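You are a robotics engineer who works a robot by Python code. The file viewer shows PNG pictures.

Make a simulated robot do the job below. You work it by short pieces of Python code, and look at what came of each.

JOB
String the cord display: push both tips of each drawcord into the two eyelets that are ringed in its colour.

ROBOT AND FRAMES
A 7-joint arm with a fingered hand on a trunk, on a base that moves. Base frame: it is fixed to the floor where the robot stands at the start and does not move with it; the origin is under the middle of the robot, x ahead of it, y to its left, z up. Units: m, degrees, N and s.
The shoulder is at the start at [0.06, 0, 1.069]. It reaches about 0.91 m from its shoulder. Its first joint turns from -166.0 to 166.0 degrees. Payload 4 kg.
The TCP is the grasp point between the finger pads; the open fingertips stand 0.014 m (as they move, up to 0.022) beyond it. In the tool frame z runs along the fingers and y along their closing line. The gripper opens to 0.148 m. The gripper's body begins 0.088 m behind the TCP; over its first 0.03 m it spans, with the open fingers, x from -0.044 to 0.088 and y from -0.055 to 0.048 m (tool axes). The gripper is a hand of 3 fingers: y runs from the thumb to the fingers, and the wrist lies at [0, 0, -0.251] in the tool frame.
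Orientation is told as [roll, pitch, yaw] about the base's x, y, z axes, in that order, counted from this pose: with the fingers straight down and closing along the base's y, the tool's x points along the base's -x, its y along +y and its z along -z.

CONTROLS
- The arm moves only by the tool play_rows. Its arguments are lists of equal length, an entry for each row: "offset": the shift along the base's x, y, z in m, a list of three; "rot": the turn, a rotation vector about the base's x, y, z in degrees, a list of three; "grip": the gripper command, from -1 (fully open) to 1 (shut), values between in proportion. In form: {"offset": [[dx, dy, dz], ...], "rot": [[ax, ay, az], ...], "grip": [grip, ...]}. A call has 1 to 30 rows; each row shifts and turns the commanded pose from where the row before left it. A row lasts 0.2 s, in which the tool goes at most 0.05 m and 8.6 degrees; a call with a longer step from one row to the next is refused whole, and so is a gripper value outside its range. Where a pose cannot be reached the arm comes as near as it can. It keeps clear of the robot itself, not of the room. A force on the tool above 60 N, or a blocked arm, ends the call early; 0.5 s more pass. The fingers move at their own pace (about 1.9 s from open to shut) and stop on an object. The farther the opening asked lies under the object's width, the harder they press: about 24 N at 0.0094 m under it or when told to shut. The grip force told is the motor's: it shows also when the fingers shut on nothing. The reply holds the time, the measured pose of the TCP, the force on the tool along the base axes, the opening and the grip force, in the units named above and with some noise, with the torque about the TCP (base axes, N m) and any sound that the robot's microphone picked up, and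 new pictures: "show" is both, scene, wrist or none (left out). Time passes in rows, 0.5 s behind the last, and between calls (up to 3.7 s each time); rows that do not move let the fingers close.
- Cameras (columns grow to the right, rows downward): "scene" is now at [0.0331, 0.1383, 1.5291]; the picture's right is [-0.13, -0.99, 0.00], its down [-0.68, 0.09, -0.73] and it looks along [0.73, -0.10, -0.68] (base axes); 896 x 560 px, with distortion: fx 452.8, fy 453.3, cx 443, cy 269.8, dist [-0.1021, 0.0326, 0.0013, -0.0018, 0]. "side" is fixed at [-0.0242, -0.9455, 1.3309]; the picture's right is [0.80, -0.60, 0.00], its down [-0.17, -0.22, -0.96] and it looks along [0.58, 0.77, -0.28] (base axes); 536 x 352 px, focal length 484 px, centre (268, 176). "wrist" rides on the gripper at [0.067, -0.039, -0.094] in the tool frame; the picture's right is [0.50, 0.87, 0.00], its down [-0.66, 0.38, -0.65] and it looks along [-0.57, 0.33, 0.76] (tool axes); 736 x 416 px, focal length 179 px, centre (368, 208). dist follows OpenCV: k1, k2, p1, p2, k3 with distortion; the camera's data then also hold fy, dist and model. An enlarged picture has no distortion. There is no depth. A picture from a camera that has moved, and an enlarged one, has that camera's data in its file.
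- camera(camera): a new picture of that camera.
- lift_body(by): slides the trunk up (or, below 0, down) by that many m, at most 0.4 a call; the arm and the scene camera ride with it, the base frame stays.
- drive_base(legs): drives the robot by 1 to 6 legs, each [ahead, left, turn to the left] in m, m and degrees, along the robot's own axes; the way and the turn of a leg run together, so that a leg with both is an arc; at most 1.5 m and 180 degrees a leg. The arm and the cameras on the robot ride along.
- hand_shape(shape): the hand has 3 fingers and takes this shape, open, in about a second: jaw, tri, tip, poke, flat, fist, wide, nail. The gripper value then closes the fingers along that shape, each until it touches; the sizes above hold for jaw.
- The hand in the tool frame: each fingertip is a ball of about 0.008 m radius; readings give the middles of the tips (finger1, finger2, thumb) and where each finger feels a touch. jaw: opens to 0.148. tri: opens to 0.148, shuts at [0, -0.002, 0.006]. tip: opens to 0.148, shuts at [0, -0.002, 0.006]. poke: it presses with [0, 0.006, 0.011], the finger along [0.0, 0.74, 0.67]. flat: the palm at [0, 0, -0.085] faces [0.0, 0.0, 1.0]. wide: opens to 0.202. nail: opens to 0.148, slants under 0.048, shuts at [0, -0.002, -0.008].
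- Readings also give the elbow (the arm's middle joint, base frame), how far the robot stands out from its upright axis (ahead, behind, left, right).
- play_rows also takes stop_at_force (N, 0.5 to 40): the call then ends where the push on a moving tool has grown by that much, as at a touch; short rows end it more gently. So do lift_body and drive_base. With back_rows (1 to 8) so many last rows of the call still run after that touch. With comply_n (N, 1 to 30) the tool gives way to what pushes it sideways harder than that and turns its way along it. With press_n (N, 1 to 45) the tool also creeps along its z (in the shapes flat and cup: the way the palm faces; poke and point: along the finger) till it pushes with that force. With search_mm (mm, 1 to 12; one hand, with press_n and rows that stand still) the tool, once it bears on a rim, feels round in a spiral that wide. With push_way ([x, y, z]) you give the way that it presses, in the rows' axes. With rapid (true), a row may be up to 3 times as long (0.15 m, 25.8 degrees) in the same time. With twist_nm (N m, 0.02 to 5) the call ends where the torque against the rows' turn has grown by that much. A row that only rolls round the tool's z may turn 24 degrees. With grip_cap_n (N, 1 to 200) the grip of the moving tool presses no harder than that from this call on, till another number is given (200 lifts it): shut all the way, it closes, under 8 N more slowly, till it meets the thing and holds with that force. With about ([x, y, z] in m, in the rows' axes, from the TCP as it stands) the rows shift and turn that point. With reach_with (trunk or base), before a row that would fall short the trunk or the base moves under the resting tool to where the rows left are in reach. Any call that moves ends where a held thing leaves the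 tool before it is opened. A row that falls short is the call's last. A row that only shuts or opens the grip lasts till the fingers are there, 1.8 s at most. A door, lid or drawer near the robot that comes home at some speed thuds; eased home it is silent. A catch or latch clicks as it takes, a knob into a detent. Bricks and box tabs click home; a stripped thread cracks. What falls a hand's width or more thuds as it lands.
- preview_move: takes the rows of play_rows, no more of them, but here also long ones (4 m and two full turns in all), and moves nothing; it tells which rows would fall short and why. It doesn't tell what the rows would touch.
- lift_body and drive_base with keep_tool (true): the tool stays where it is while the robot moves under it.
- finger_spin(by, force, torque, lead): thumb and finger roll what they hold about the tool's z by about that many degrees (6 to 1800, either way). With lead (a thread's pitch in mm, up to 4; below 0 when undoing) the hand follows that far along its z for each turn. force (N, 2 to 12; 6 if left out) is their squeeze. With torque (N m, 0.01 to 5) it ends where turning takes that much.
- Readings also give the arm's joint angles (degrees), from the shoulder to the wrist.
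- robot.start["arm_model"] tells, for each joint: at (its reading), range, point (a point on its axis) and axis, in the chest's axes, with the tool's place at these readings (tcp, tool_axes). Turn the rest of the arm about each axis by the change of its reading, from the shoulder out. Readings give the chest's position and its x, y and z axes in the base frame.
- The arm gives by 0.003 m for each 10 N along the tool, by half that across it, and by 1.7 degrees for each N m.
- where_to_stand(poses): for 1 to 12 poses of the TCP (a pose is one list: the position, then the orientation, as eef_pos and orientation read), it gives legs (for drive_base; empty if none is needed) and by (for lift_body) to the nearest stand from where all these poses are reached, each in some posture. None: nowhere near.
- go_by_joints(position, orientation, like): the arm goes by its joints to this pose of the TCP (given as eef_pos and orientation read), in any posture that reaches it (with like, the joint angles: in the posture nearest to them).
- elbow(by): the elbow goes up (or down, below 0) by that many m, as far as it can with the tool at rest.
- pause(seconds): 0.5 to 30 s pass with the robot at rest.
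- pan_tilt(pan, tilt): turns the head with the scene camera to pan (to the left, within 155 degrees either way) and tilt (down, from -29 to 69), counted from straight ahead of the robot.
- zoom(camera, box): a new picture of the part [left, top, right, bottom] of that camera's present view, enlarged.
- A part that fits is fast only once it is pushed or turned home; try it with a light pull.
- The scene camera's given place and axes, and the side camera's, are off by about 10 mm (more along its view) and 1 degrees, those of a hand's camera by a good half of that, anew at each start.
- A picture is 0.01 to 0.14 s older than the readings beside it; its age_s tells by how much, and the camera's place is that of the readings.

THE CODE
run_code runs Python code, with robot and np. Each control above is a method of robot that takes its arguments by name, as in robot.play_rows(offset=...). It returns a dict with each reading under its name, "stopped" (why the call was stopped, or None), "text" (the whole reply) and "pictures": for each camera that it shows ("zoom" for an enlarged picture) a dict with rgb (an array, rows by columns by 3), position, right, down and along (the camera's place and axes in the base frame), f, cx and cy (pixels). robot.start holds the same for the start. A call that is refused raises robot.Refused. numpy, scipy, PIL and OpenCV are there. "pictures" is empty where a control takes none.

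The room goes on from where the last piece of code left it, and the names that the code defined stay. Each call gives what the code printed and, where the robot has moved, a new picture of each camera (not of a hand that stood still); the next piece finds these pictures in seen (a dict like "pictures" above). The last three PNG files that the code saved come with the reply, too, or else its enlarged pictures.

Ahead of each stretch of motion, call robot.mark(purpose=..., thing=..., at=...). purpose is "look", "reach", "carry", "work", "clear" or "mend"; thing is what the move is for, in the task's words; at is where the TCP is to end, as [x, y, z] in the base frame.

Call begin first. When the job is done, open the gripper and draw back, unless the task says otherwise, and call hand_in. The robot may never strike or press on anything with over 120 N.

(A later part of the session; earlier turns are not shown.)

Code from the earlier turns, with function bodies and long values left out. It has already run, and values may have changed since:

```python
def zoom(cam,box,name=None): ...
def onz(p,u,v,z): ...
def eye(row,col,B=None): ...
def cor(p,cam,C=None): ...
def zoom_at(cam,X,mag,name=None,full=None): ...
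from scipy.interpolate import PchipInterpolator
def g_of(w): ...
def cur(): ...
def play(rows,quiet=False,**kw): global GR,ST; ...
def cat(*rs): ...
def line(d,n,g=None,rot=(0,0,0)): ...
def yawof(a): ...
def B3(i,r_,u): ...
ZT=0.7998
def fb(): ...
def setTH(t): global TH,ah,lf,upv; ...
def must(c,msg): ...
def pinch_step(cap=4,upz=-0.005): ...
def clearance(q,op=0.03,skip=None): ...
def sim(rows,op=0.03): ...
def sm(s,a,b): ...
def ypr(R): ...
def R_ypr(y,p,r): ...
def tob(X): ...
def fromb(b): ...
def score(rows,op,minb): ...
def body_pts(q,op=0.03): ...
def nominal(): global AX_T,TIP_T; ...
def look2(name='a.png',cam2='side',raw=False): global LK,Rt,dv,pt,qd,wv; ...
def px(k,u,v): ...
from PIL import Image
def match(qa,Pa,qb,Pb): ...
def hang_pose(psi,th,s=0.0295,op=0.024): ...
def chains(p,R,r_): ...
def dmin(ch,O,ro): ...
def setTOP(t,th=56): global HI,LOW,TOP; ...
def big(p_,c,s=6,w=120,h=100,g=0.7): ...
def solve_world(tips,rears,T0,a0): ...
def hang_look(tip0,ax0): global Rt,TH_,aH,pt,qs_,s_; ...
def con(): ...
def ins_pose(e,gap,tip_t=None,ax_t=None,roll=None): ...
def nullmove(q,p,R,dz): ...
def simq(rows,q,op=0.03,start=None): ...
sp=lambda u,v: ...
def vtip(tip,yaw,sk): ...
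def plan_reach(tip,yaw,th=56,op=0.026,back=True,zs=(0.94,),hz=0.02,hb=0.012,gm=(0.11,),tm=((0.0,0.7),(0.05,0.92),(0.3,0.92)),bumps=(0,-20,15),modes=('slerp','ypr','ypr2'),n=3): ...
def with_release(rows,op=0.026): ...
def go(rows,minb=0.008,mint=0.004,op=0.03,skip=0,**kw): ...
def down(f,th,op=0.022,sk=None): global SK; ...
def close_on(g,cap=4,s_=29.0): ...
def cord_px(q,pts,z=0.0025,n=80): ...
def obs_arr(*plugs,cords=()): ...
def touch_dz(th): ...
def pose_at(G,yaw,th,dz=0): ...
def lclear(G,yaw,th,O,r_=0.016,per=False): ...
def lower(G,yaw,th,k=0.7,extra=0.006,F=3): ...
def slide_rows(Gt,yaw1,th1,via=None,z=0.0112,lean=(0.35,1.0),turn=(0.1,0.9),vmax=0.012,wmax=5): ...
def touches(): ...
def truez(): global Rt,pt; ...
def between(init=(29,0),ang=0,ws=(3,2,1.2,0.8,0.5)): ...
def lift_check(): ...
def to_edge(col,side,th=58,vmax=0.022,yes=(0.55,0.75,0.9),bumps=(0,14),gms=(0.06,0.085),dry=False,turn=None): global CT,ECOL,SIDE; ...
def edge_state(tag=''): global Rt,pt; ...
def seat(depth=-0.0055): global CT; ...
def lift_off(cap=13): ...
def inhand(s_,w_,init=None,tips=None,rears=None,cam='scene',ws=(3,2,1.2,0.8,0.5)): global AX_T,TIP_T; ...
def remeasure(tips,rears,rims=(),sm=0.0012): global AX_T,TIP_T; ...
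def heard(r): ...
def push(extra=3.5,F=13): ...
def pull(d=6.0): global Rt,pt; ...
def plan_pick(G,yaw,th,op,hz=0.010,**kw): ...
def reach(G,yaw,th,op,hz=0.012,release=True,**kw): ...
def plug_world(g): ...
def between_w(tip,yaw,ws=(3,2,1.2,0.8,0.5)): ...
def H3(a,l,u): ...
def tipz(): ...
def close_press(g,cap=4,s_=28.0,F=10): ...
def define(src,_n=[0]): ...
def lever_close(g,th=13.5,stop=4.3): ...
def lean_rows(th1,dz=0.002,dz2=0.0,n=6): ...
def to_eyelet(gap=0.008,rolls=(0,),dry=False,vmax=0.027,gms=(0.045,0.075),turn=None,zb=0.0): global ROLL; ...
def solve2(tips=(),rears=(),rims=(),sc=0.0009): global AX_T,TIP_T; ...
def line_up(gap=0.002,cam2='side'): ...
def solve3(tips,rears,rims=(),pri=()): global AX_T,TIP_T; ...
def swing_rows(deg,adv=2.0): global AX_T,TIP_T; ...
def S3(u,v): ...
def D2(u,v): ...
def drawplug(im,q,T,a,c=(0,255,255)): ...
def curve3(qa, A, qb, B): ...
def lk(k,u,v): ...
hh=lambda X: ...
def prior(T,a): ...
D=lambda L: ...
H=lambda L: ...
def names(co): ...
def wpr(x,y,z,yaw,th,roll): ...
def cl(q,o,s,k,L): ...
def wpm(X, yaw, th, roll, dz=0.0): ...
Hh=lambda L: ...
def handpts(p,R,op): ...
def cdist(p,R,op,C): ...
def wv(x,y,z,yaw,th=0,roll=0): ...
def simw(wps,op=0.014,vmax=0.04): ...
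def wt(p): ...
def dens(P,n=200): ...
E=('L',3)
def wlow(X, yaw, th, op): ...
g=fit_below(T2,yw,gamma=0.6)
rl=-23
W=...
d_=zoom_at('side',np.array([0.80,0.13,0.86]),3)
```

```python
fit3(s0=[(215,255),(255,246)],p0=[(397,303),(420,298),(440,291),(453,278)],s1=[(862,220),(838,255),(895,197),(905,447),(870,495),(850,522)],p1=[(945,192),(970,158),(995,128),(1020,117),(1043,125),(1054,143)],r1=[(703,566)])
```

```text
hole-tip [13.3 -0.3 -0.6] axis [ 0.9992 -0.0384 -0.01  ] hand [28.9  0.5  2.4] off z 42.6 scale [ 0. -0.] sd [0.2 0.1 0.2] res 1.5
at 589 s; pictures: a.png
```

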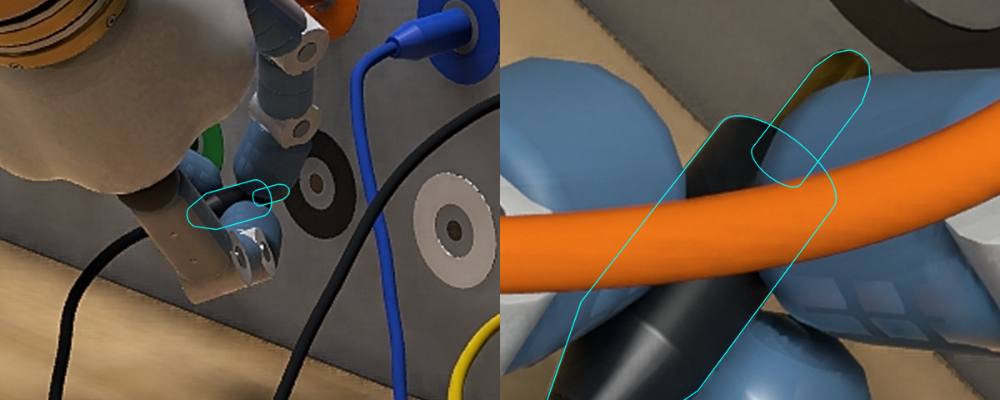

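```python
aim(0.003,tilt=0);print(fb())
```

```text
t 589.5 tcp [0.8681, 0.1557, 0.8677] F [0.0, 0.4, -0.7] grip 0.0146 6.2 q [-14, 49, -31, 105, -58, -44, 142]
  centres [[10.7, 0.2, 14.4], [0.3, -11.0, 3.4], [-0.4, 12.1, 1.8]] contacts [[14.4, -0.3, 7.3], [0.0, -5.0, 3.8], [0.2, 6.4, 2.4]]
hole - tip [ 2.9 -0.7 -0.3] axis [ 1.     -0.0009 -0.0008] cmd-true [-1.2 -1.4 -0.8]
[ 0.  -0.4 -0.7]
at 590 s; pictures: scene, wrist, side, a.png
```

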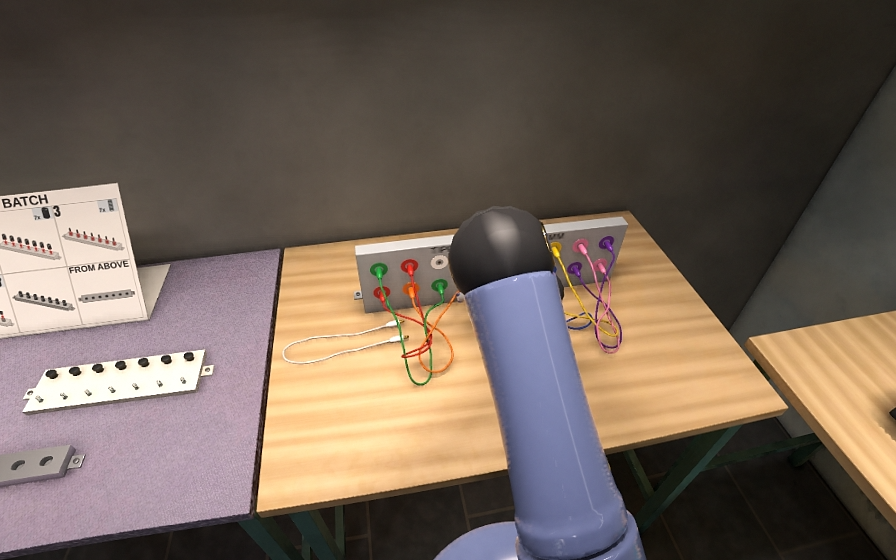

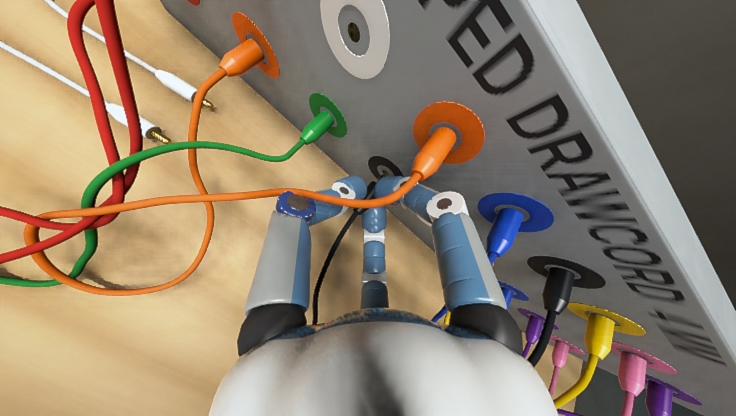

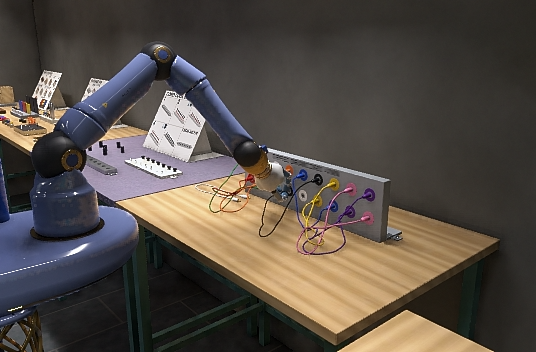

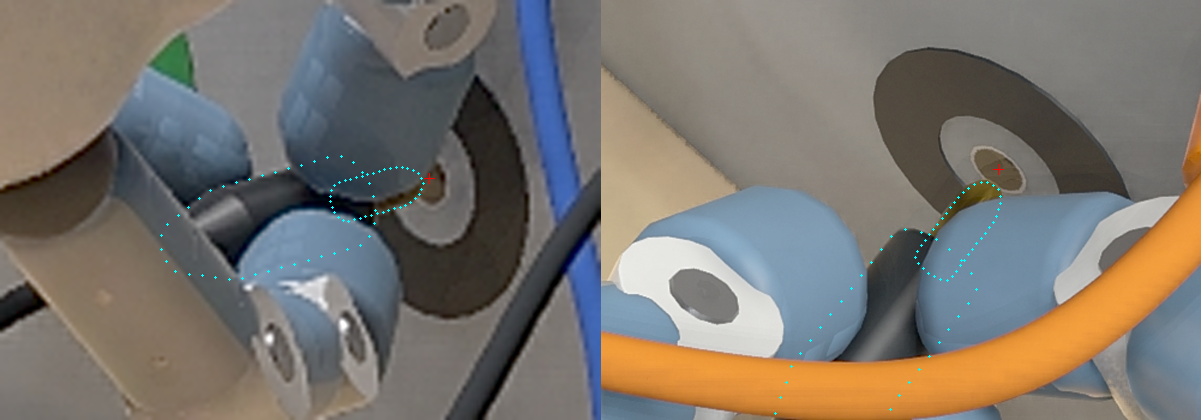

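```python
start_in(7.5,F=5);look3()
```

```text
t 591.0 tcp [0.8776, 0.1596, 0.8663] F [-2.0, -0.3, 0.2] grip 0.0147 8.3 q [-14, 50, -31, 103, -59, -43, 143]
  centres [[9.8, -0.9, 14.5], [0.3, -11.0, 3.4], [-0.4, 12.1, 1.8]] contacts [[13.8, 1.4, 7.1], [1.8, -5.4, 2.6], [-0.1, 5.7, 0.9]]
  force [-2.   0.2  0.2] []
hole - tip [-5.9  1.6 -0.2] axis [ 1.     -0.0003 -0.0015] cmd-true [ 1.2  0.3 -0.9]
at 591 s; pictures: scene, wrist, side, a.png, b.png
```

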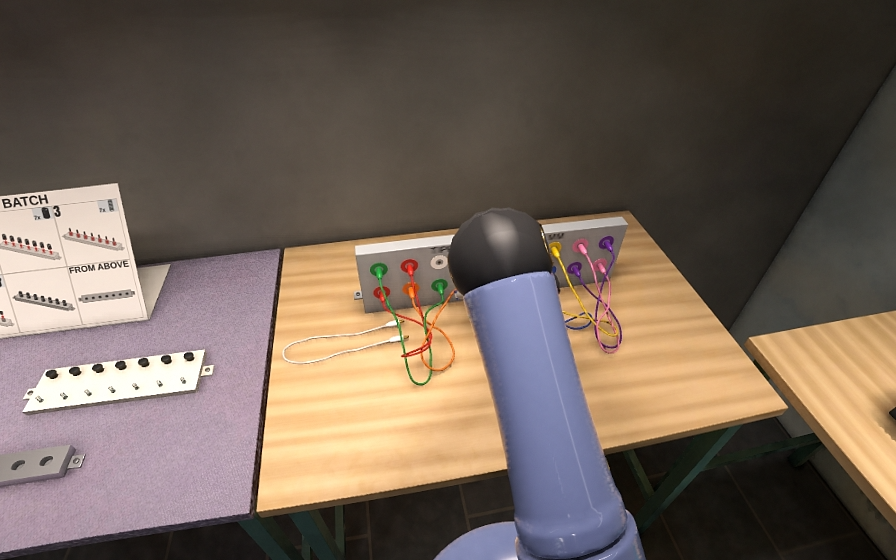

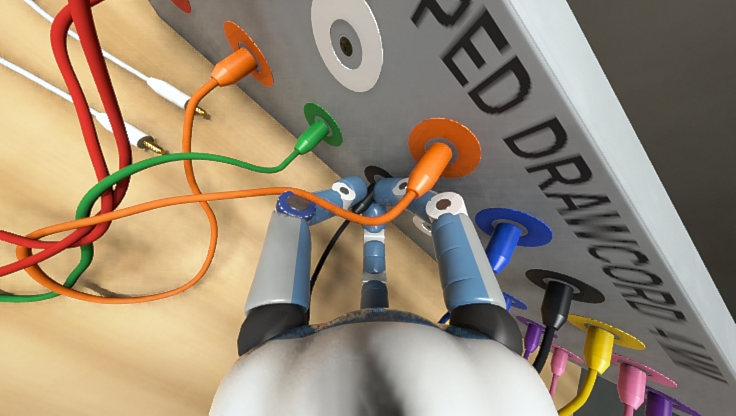

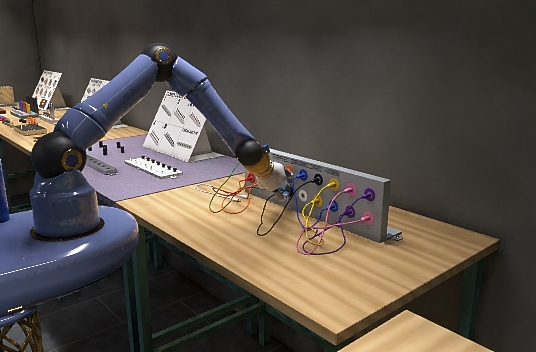

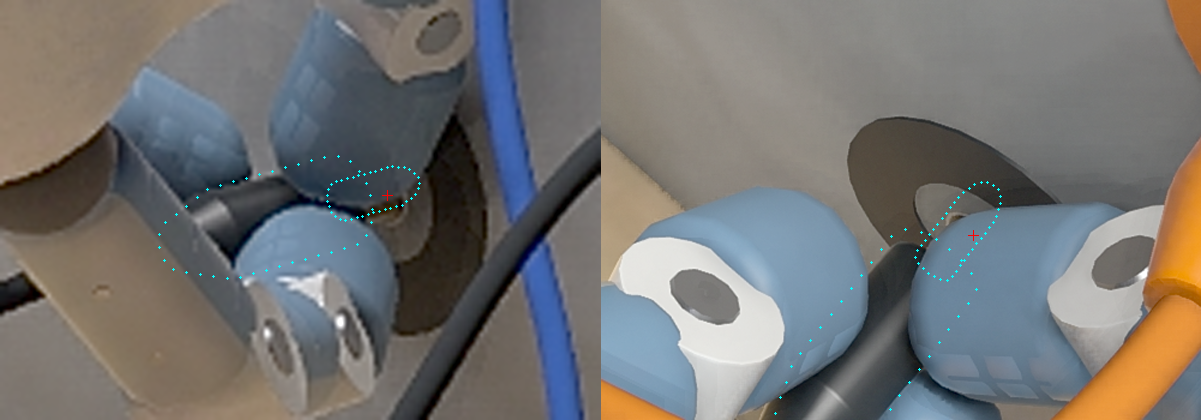

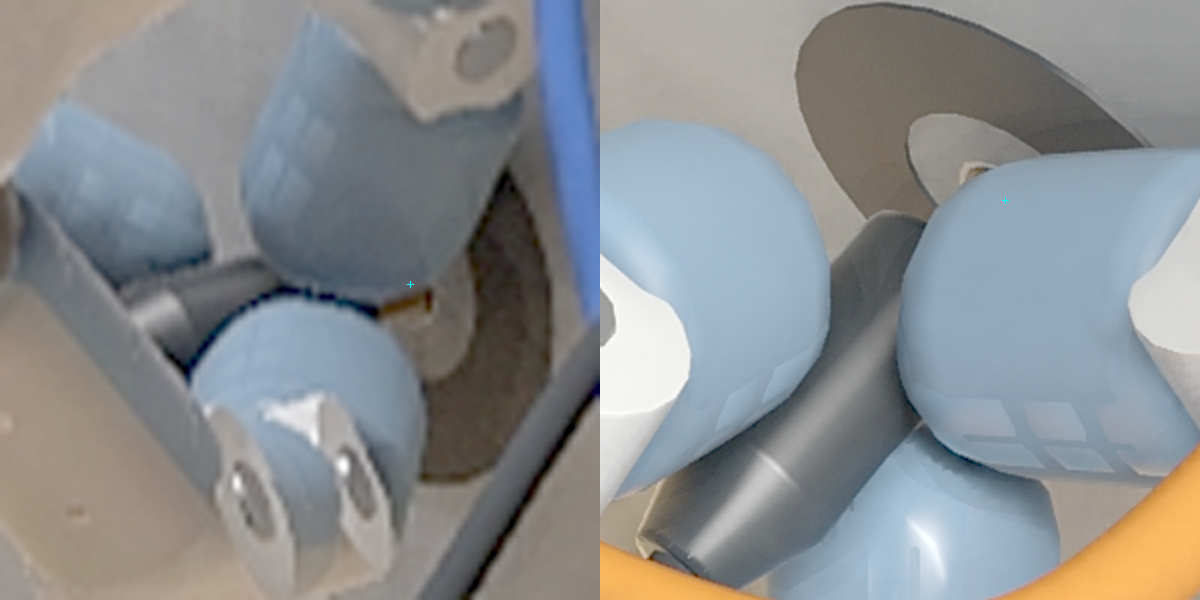

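```python
T_,a_=depthfit(lkp(1,0,[(872,213),(890,211),(915,219),(845,243),(832,265),(910,430),(870,478),(830,525)])+lkp(1,2,[(668,563)])+lkp(0,0,[(215,260),(250,256)]))
```

```text
depth 4.5 off [ 0.  -2.4] axis [0.996  0.0876 0.019 ] res 2.4
at 591 s; pictures: none, as the robot has not moved
```

```python
r=play(cat(line(B3(0.5,2.2,0),1),line(B3(1.8,0.2,0.2),1)),stop_at_force=4);con();print('  force',fb(),heard(r));look2('/tmp/a.png');look3()
```

```text
t 592.2 tcp [0.8799, 0.1589, 0.8673] F [-2.4, 1.5, -0.4] grip 0.014 8.9 q [-13, 50, -30, 102, -60, -43, 143] stopped in row 2: the force on the tool changed by as much as was asked; the commanded pose now lies on the ro
cmd [0.88   0.157  0.8672]
  centres [[9.2, 0.5, 14.4], [1.9, -10.6, 4.5], [-0.2, 11.2, 1.8]] contacts [[12.3, -1.5, 7.1], [1.8, -4.6, 2.8], [0.3, 6.4, 0.7]]
  force [-2.3 -1.6 -0.4] []
hole - tip [-8.  -0.  -0.9] axis [ 1.     -0.001  -0.0005] cmd-true [-0.2  0.8 -1.2]
at 592 s; pictures: scene, wrist, side, a.png, b.png
```

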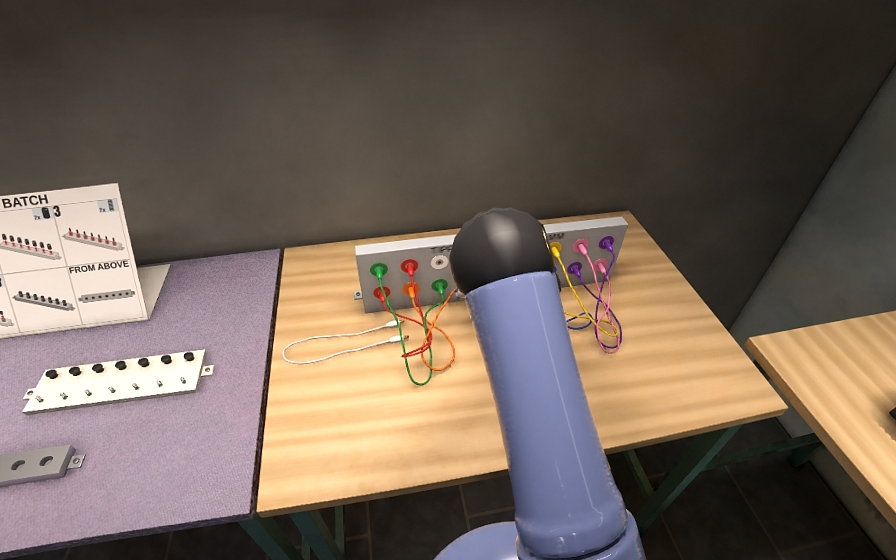

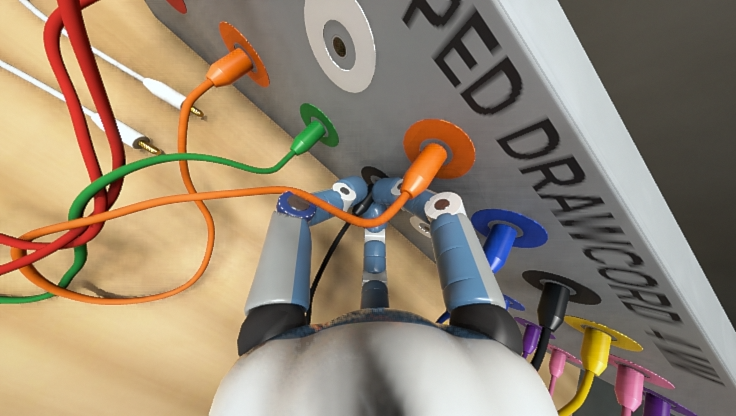

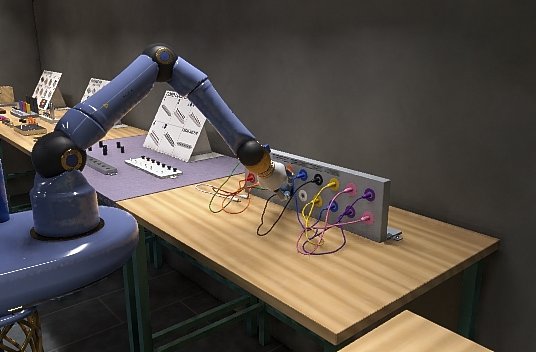

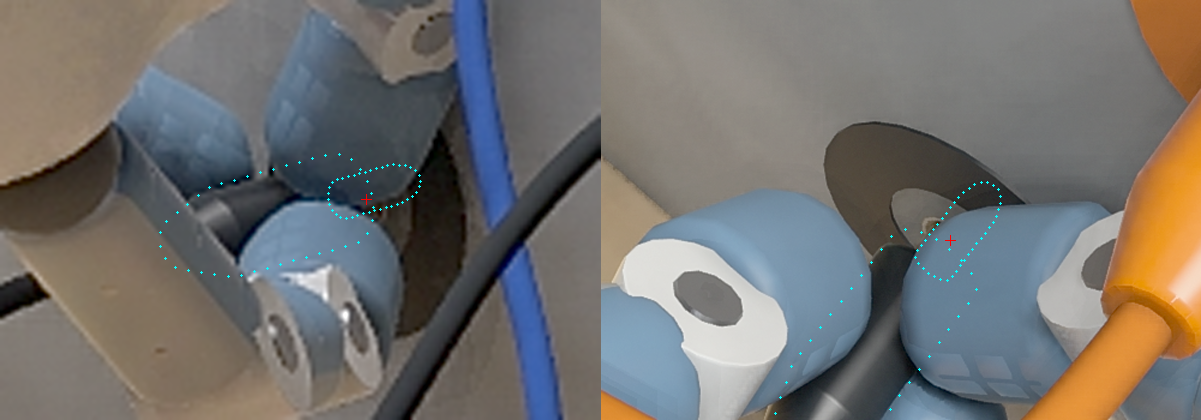

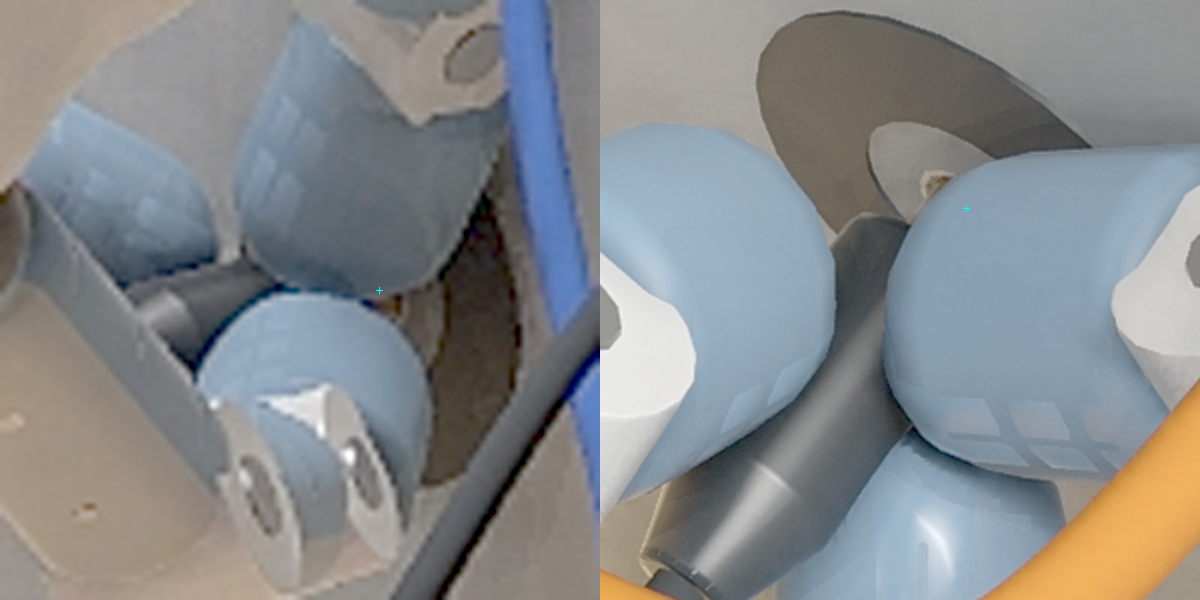

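```python
T_,a_=depthfit(lkp(1,0,[(862,213),(880,215),(900,222),(840,237),(905,435),(868,485),(830,535)])+lkp(1,2,[(680,577)])+lkp(0,0,[(215,264),(240,258)]))
dep=(T_-eye(*E))@a_*1000;must(dep>4.8,'shallow')
recentre(dep,s=28.5,off=23,sag=0.06);look3(box=(315,160,438,230))
```

```text
depth 6.2 off [-0.2 -3. ] axis [ 1.      0.0037 -0.0054] res 3.0
  rows 5 clear board -0.008 table 0.023 ik True min|q6| 43 end [-17, 59, -29, 112, -18, -66, 114]
t 594.1 tcp [0.8698, 0.1583, 0.8584] F [-0.7, -0.6, 0.1] grip 0.0206 0.1 q [-17, 58, -29, 113, -18, -65, 114]
hole - tip [-6.4 -0.7  0.5] axis [0.9984 0.0001 0.056 ] cmd-true [-0.4  0.1 -0.5]
  centre [-22.1   0.7  -2.1]
at 594 s; pictures: scene, wrist, side, a.png, b.png
```

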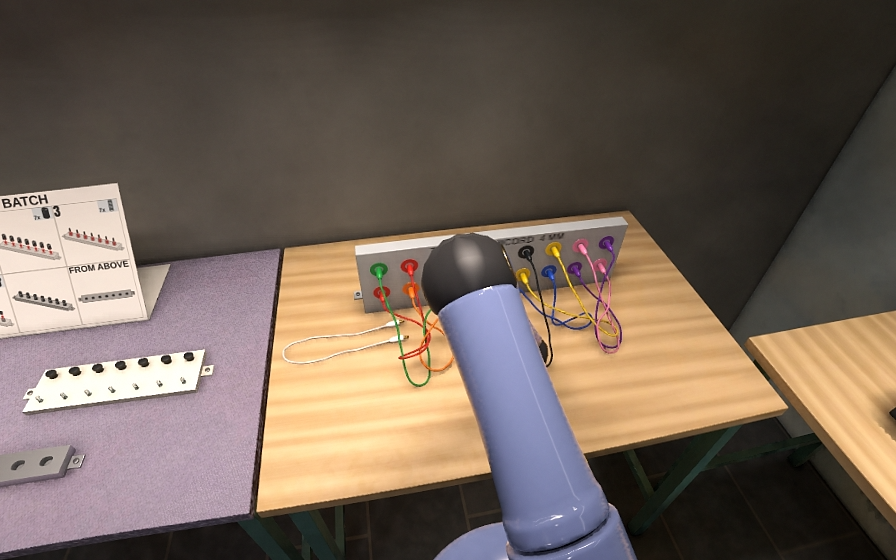

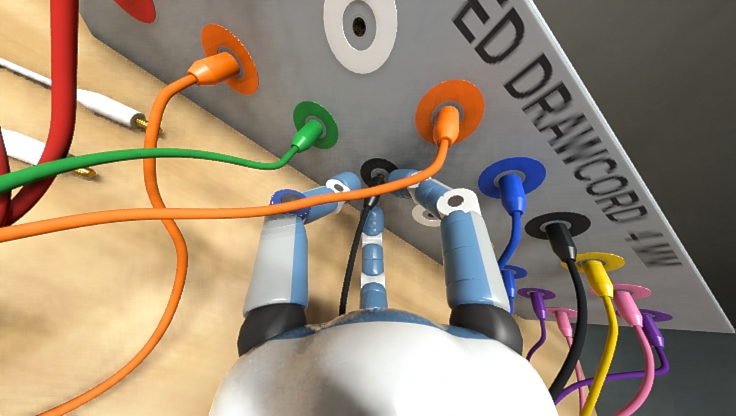

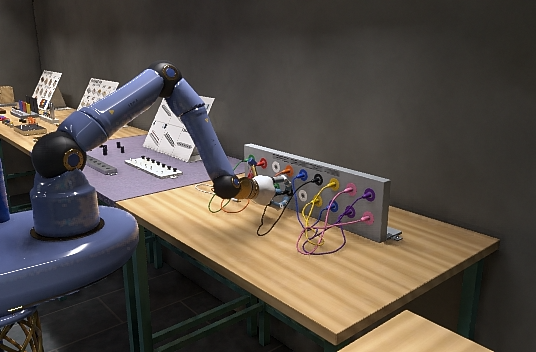

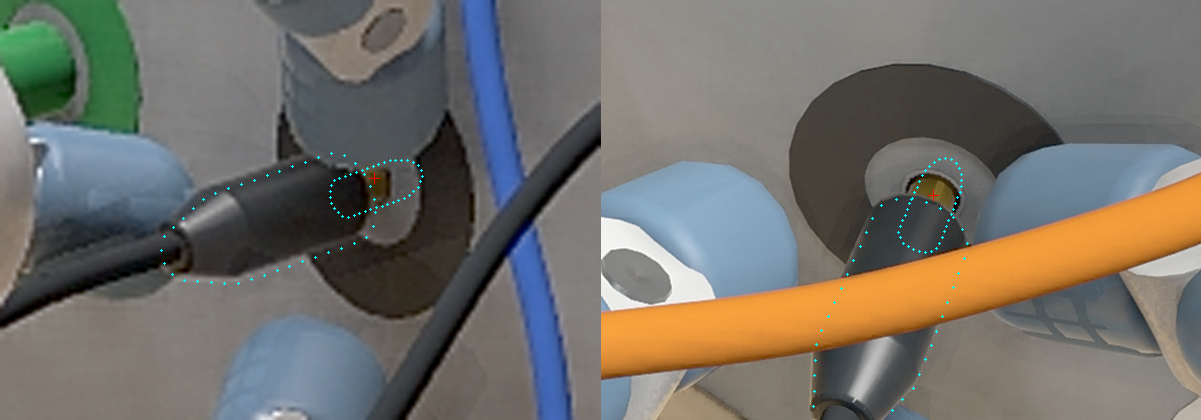

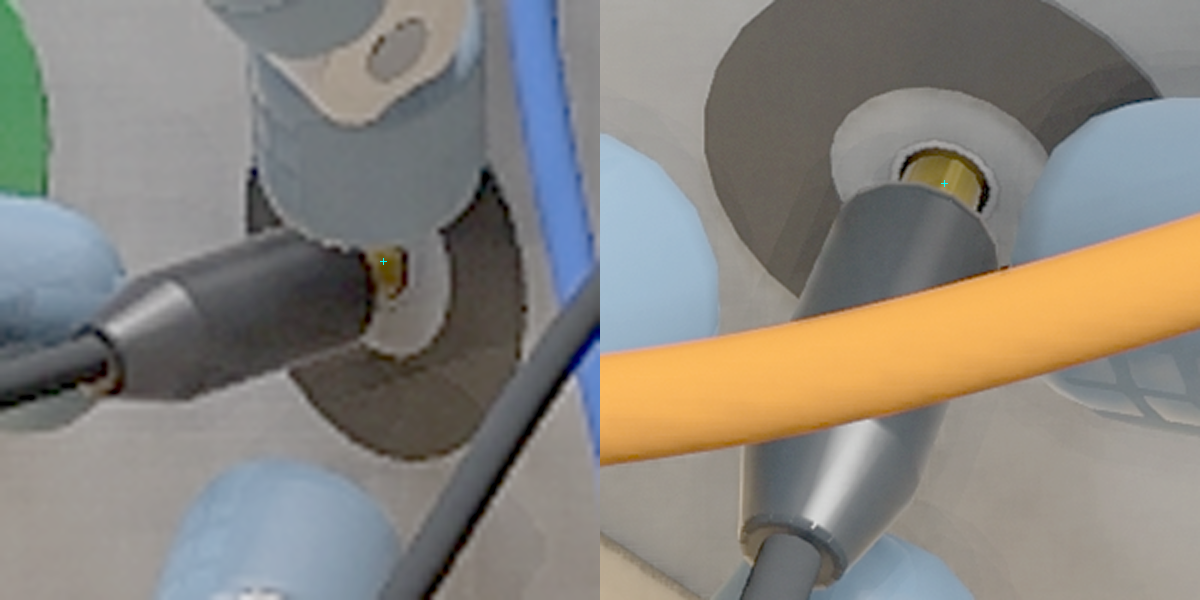

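```python
clamp([(0,94,362),(1,791,552)])
```

```text
depth 5.9 axis [0.9985 0.0016 0.0541] e 0.1
  shift [ 0.  -0.7  0.9]
t 595.3 tcp [0.8726, 0.1592, 0.8593] F [0.5, 0.6, 1.2] grip 0.0128 9.3 q [-17, 58, -29, 113, -18, -65, 114]
  centres [[12.6, 0.3, 16.1], [1.7, -9.5, 2.8], [0.5, 10.2, 1.6]] contacts [[10.8, 0.9, 10.5], [0.7, -4.0, 5.5], [1.9, 5.7, 4.7]]
  force [1.1 0.6 0.5]
hole - tip [-6.1 -0.5 -0.2] axis [0.9985 0.0023 0.0548] cmd-true [-0.5 -0.3 -0.3]
at 595 s; pictures: scene, wrist, side, a.png
```

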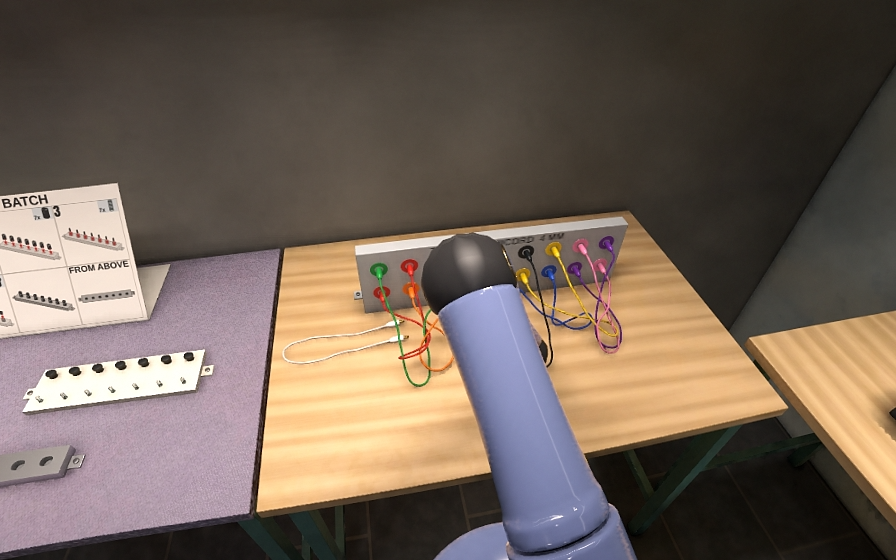

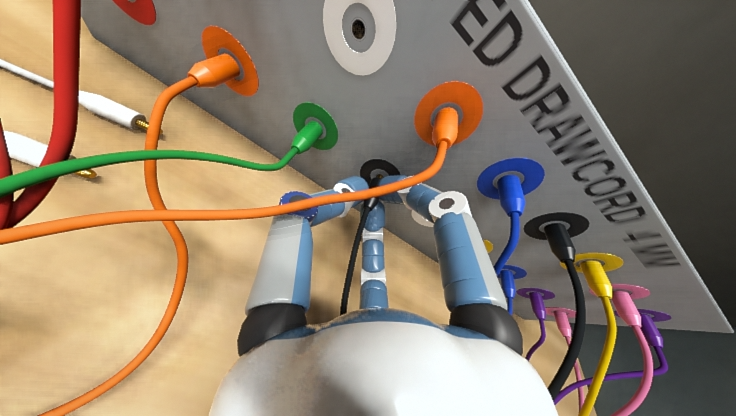

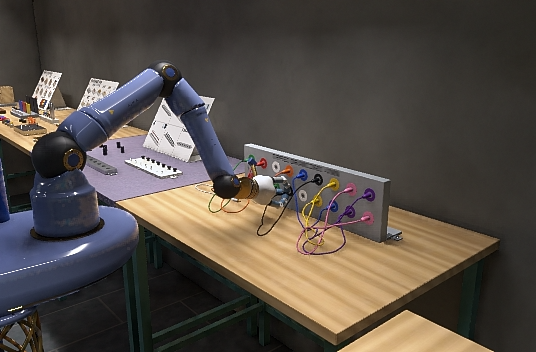

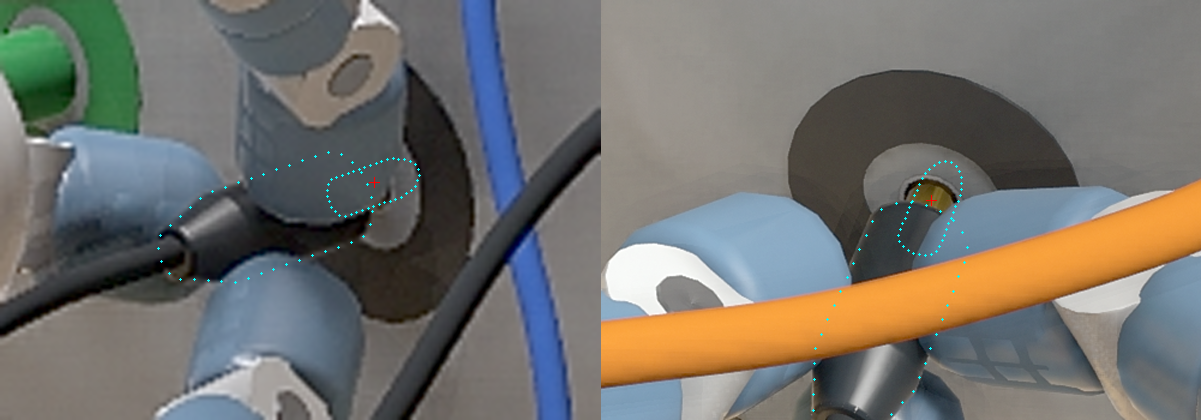

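```python
straighten(1.2);home()
zs=zoom_at('scene',np.array([0.76,0.40,0.81]),3.2,'/tmp/b.png')
d_=zoom_at('side',np.array([0.76,0.36,0.84]),3.5);Image.fromarray(d_['rgb']).resize((1072,704),Image.BICUBIC).save('/tmp/c.png')
```

```text
t 595.9 tcp [0.872, 0.1604, 0.8618] F [-2.1, -0.3, 1.1] grip 0.0125 9.4 q [-18, 57, -30, 113, -20, -61, 116]
  centres [[12.6, 0.3, 16.1], [1.7, -9.5, 3.8], [0.5, 10.2, 1.6]] contacts [[10.7, 1.7, 11.6], [1.5, -4.4, 5.2], [2.1, 6.2, 4.5]]
  force [-2.1  0.2  1.1]
hole - tip [-6.5 -0.4 -0.6] axis [1.     0.0027 0.0067] cmd-true [ 0.3 -0.5 -0.7]
t 597.1 tcp [0.8803, 0.1598, 0.8625] F [-7.5, -1.1, 0.8] grip 0.0132 14.3 q [-17, 57, -30, 111, -21, -60, 116] heard: snap
  centres [[11.4, -0.6, 16.3], [-0.1, -9.0, 3.7], [0.5, 10.2, 1.6]] contacts [[10.2, 0.7, 10.6], [1.6, -4.3, 6.0], [1.5, 6.1, 4.6]]
  force [-7.6  0.6  0.8] ['heard: snap']
hole - tip [-13.7  -0.6  -1.3] axis [1.     0.0009 0.0046] cmd-true [ 3.5 -0.8 -1.2]
t 598.2 tcp [0.8792, 0.161, 0.8614] F [1.6, -0.7, 1.4] grip 0.0124 12.0 q [-17, 57, -30, 111, -21, -60, 116]
  pull 1.6 N, hole-tip [-12.6  -0.5  -0.7]
16 done
at 598 s; pictures: scene, wrist, side, a.png, b.png, c.png
```

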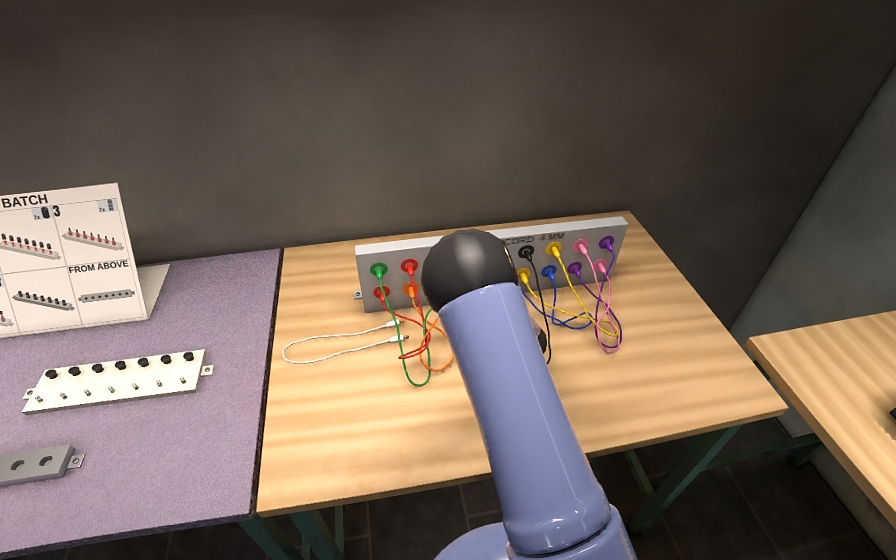

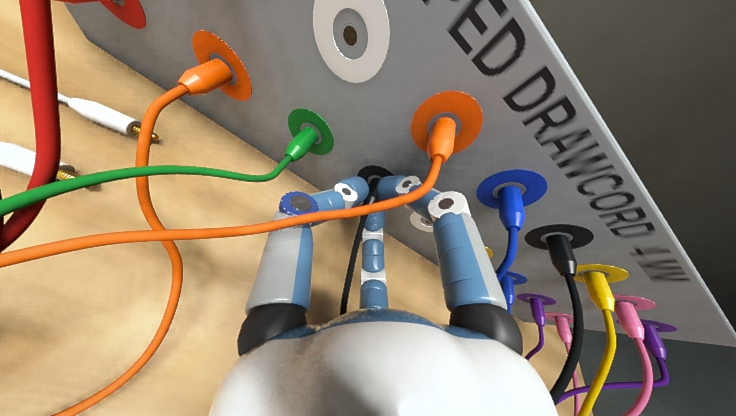

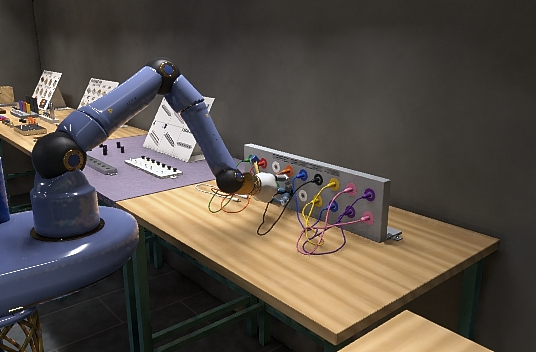

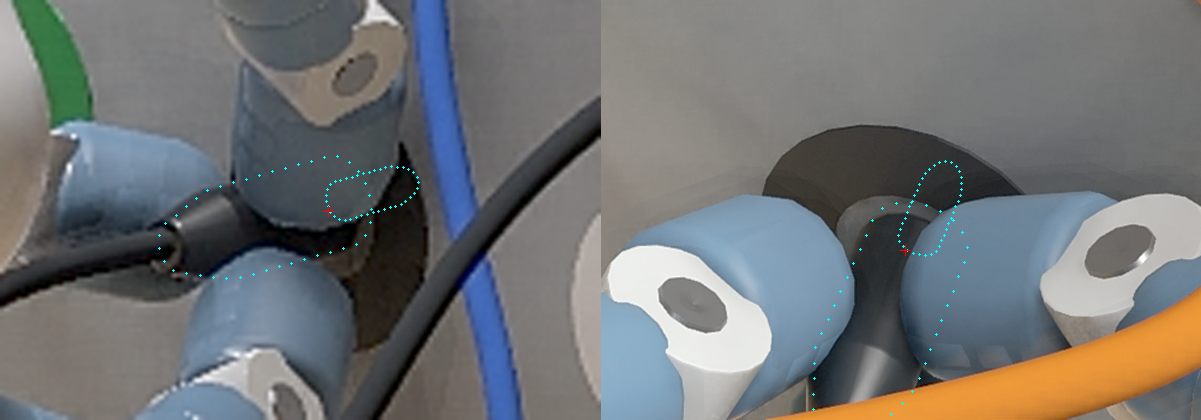

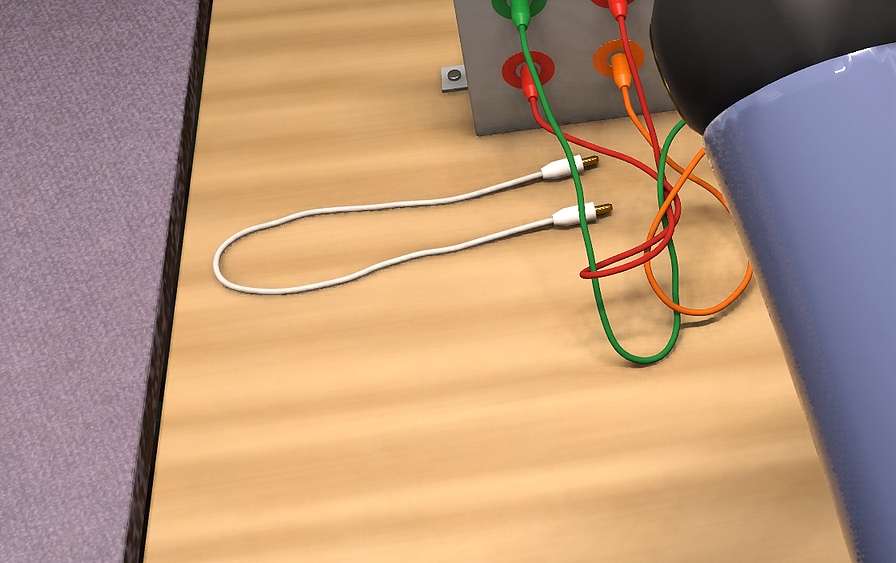

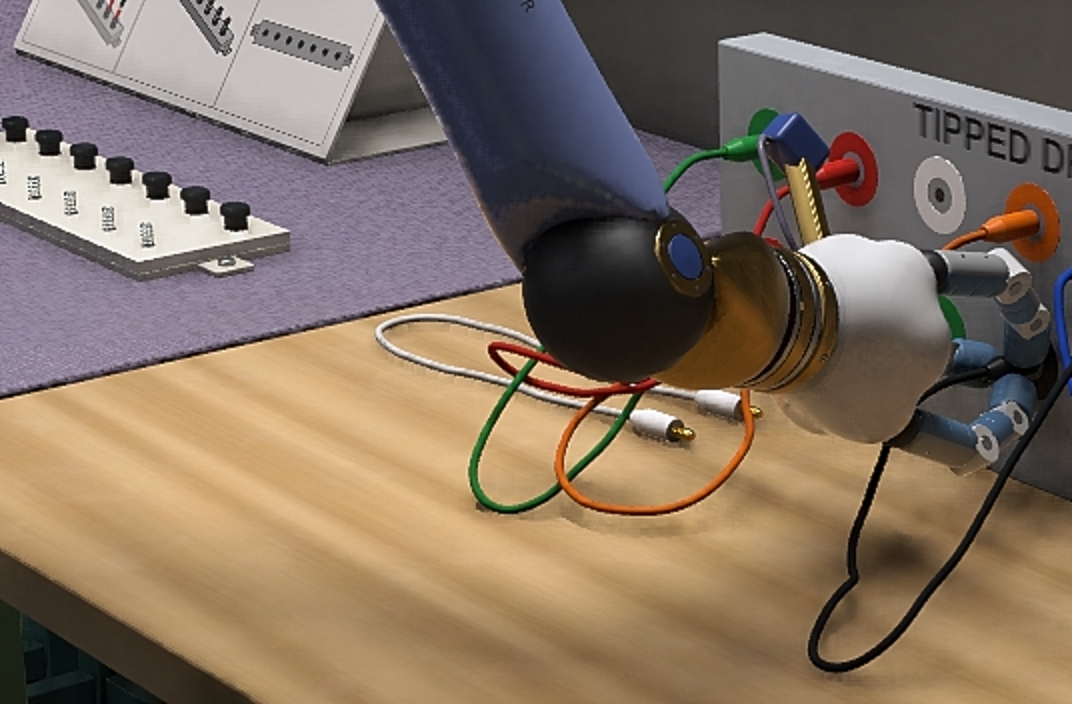

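```python
sc=cor(zs,'scene');WH=np.array([onz(sc,u,v,ZT+0.002) for u,v in[(430,204),(330,211),(270,226),(232,239),(216,265),(232,286),(270,292),(340,280),(430,253)]]);print(WH[:,:2].round(4).tolist())
print([onz(sc,u,v,ZT+0.003).round(3).tolist() for u,v in[(645,362),(700,314),(750,275)]])
COL='white';p,R=cur()
W=[wpr(0.80,0.15,0.885,4,66,-18),wp(0.745,0.21,0.955,28,58),wp(0.745,0.38,0.93,70,40),wp(0.775,0.505,0.865,92,18),wlow([0.782,0.529,ZT+0.022],95,13,0.004)]
rows=leave(W,op=0.004,op0=0.024,back=(-28,0,4),first=(0.8,0,0.3,0.0135),minb=-0.006,dry=True);o,Q=sim(rows,0.02);print(Q[::2].round().astype(int))
PATH=[(0.782,0.529),(0.70,0.525),(0.61,0.49),(0.567,0.40),(0.562,0.27),(0.578,0.11),(0.622,-0.025)]
Q=simw([(p+B3(-28,0,4),R)]+W+[wlow([x,y,ZT+0.009],95,13,0.004) for x,y in PATH]);print(Q[-20::3].round().astype(int))
# where the plugs would trail
P_=dens(PchipInterpolator(np.arange(len(PATH)),np.array(PATH))(np.linspace(0,len(PATH)-1,200)),200);e_=np.array([0.828,0.30]);L_=np.linalg.norm(e_-P_[0])
for i,x in enumerate(P_):
    e_=x+(e_-x)/np.linalg.norm(e_-x)*L_
    if i%20==19:print(x.round(3),e_.round(3),round(yawof(np.r_[e_-x,0])))
```

```text
[[0.8271, 0.4197], [0.8289, 0.4857], [0.8208, 0.5239], [0.8128, 0.5474], [0.7925, 0.5548], [0.7745, 0.5423], [0.7669, 0.5179], [0.7711, 0.4747], [0.7858, 0.4185]]
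[[0.687, 0.287, 0.803], [0.717, 0.25, 0.803], [0.743, 0.215, 0.803]]
  rows 20 board -0.002 table 0.011 ik True q6 53 margin 12 step 14 [ -44.   72.  -42.   46. -124.  -71.  155.]
[[ -17   57  -30  111  -21  -60  116]
 [ -18   55  -30  116  -21  -63  115]
 [ -21   47  -36  130  -27  -68  108]
 [ -26   36  -44  135  -43  -63  102]
 [ -32   28  -47  134  -56  -55   99]
 [ -33   29  -45  126  -73  -53  106]
 [ -36   32  -43  116  -87  -54  115]
 [ -39   38  -40  104  -99  -58  124]
 [ -44   47  -41   87 -112  -60  137]
 [ -45   62  -41   62 -121  -68  149]
 [ -44   72  -42   46 -124  -71  155]]
rows 37 board 0.018 table -0.002 ik True q6 40 margin 12 step 14
[[ -44   73  -42   46 -124  -70  155]
 [ -60   58  -41   84 -121  -55  143]
 [ -65   44  -40  113 -117  -43  128]
 [ -55   37  -41  128 -113  -40  108]
 [ -40   37  -45  132 -115  -43   88]
 [ -23   42  -48  126 -119  -50   75]
 [  -7   51  -49  109 -123  -60   71]]
[0.714 0.526] [0.821 0.319] -63
[0.644 0.51 ] [0.805 0.341] -46
[0.59  0.465] [0.793 0.351] -29
[0.567 0.398] [0.795 0.35 ] -12
[0.563 0.326] [0.795 0.35 ] 6
[0.562 0.254] [0.778 0.345] 23
[0.568 0.182] [0.751 0.328] 39
[0.578 0.111] [0.72  0.296] 52
[0.595 0.042] [0.694 0.253] 65
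[ 0.622 -0.025] [0.677 0.202] 76
at 598 s; pictures: none, as the robot has not moved
```

```python
W=[wpr(0.80,0.15,0.885,4,66,-18),wp(0.745,0.21,0.955,28,58),wp(0.745,0.38,0.93,70,40),wp(0.78,0.505,0.865,92,18),wlow([0.793,0.522,ZT+0.02],95,12,0.004)]
rows=leave(W,op=0.004,op0=0.024,back=(-28,0,4),first=(0.8,0,0.3,0.0135),minb=-0.006,dry=True)
N=len(rows['grip']);rows['grip']=rows['grip'][:8]+np.linspace(g_of(0.024),g_of(0.004),N-10).tolist()+[g_of(0.004)]*2
robot.mark(purpose='reach',thing='white drawcord, inside its bend',at=W[-1][0].tolist())
go(rows,minb=-0.006,op=0.024,skip=1,grip_cap_n=5);E=('L',4);setTH(12);truez()
w_=zoom('wrist',[245,120,515,273]);d_=zoom_at('side',np.array([0.79,0.50,0.815]),6)
Image.fromarray((255*(w_['rgb']/255)**0.8).astype('uint8')).save('/tmp/a.png');Image.fromarray(d_['rgb']).resize((1072,704),Image.BICUBIC).save('/tmp/b.png')
```

```text
rows 20 board -0.002 table 0.009 ik True q6 53 margin 12 step 14 [ -42.   75.  -43.   41. -125.  -73.  157.]
  rows 20 clear board -0.002 table 0.009 ik True min|q6| 53 end [-42, 75, -43, 41, -125, -73, 157]
t 602.8 tcp [0.7927, 0.5243, 0.8263] F [0.3, 0.0, -1.2] grip 0.0074 4.4 q [-42, 75, -44, 41, -123, -74, 156]
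  only 0 eyelets
  true z of tips [24.1, 21.5, 20.7] contacts [] cmd-true [-0.2  2.1  0.2]
at 603 s; pictures: scene, wrist, side, a.png, b.png
```

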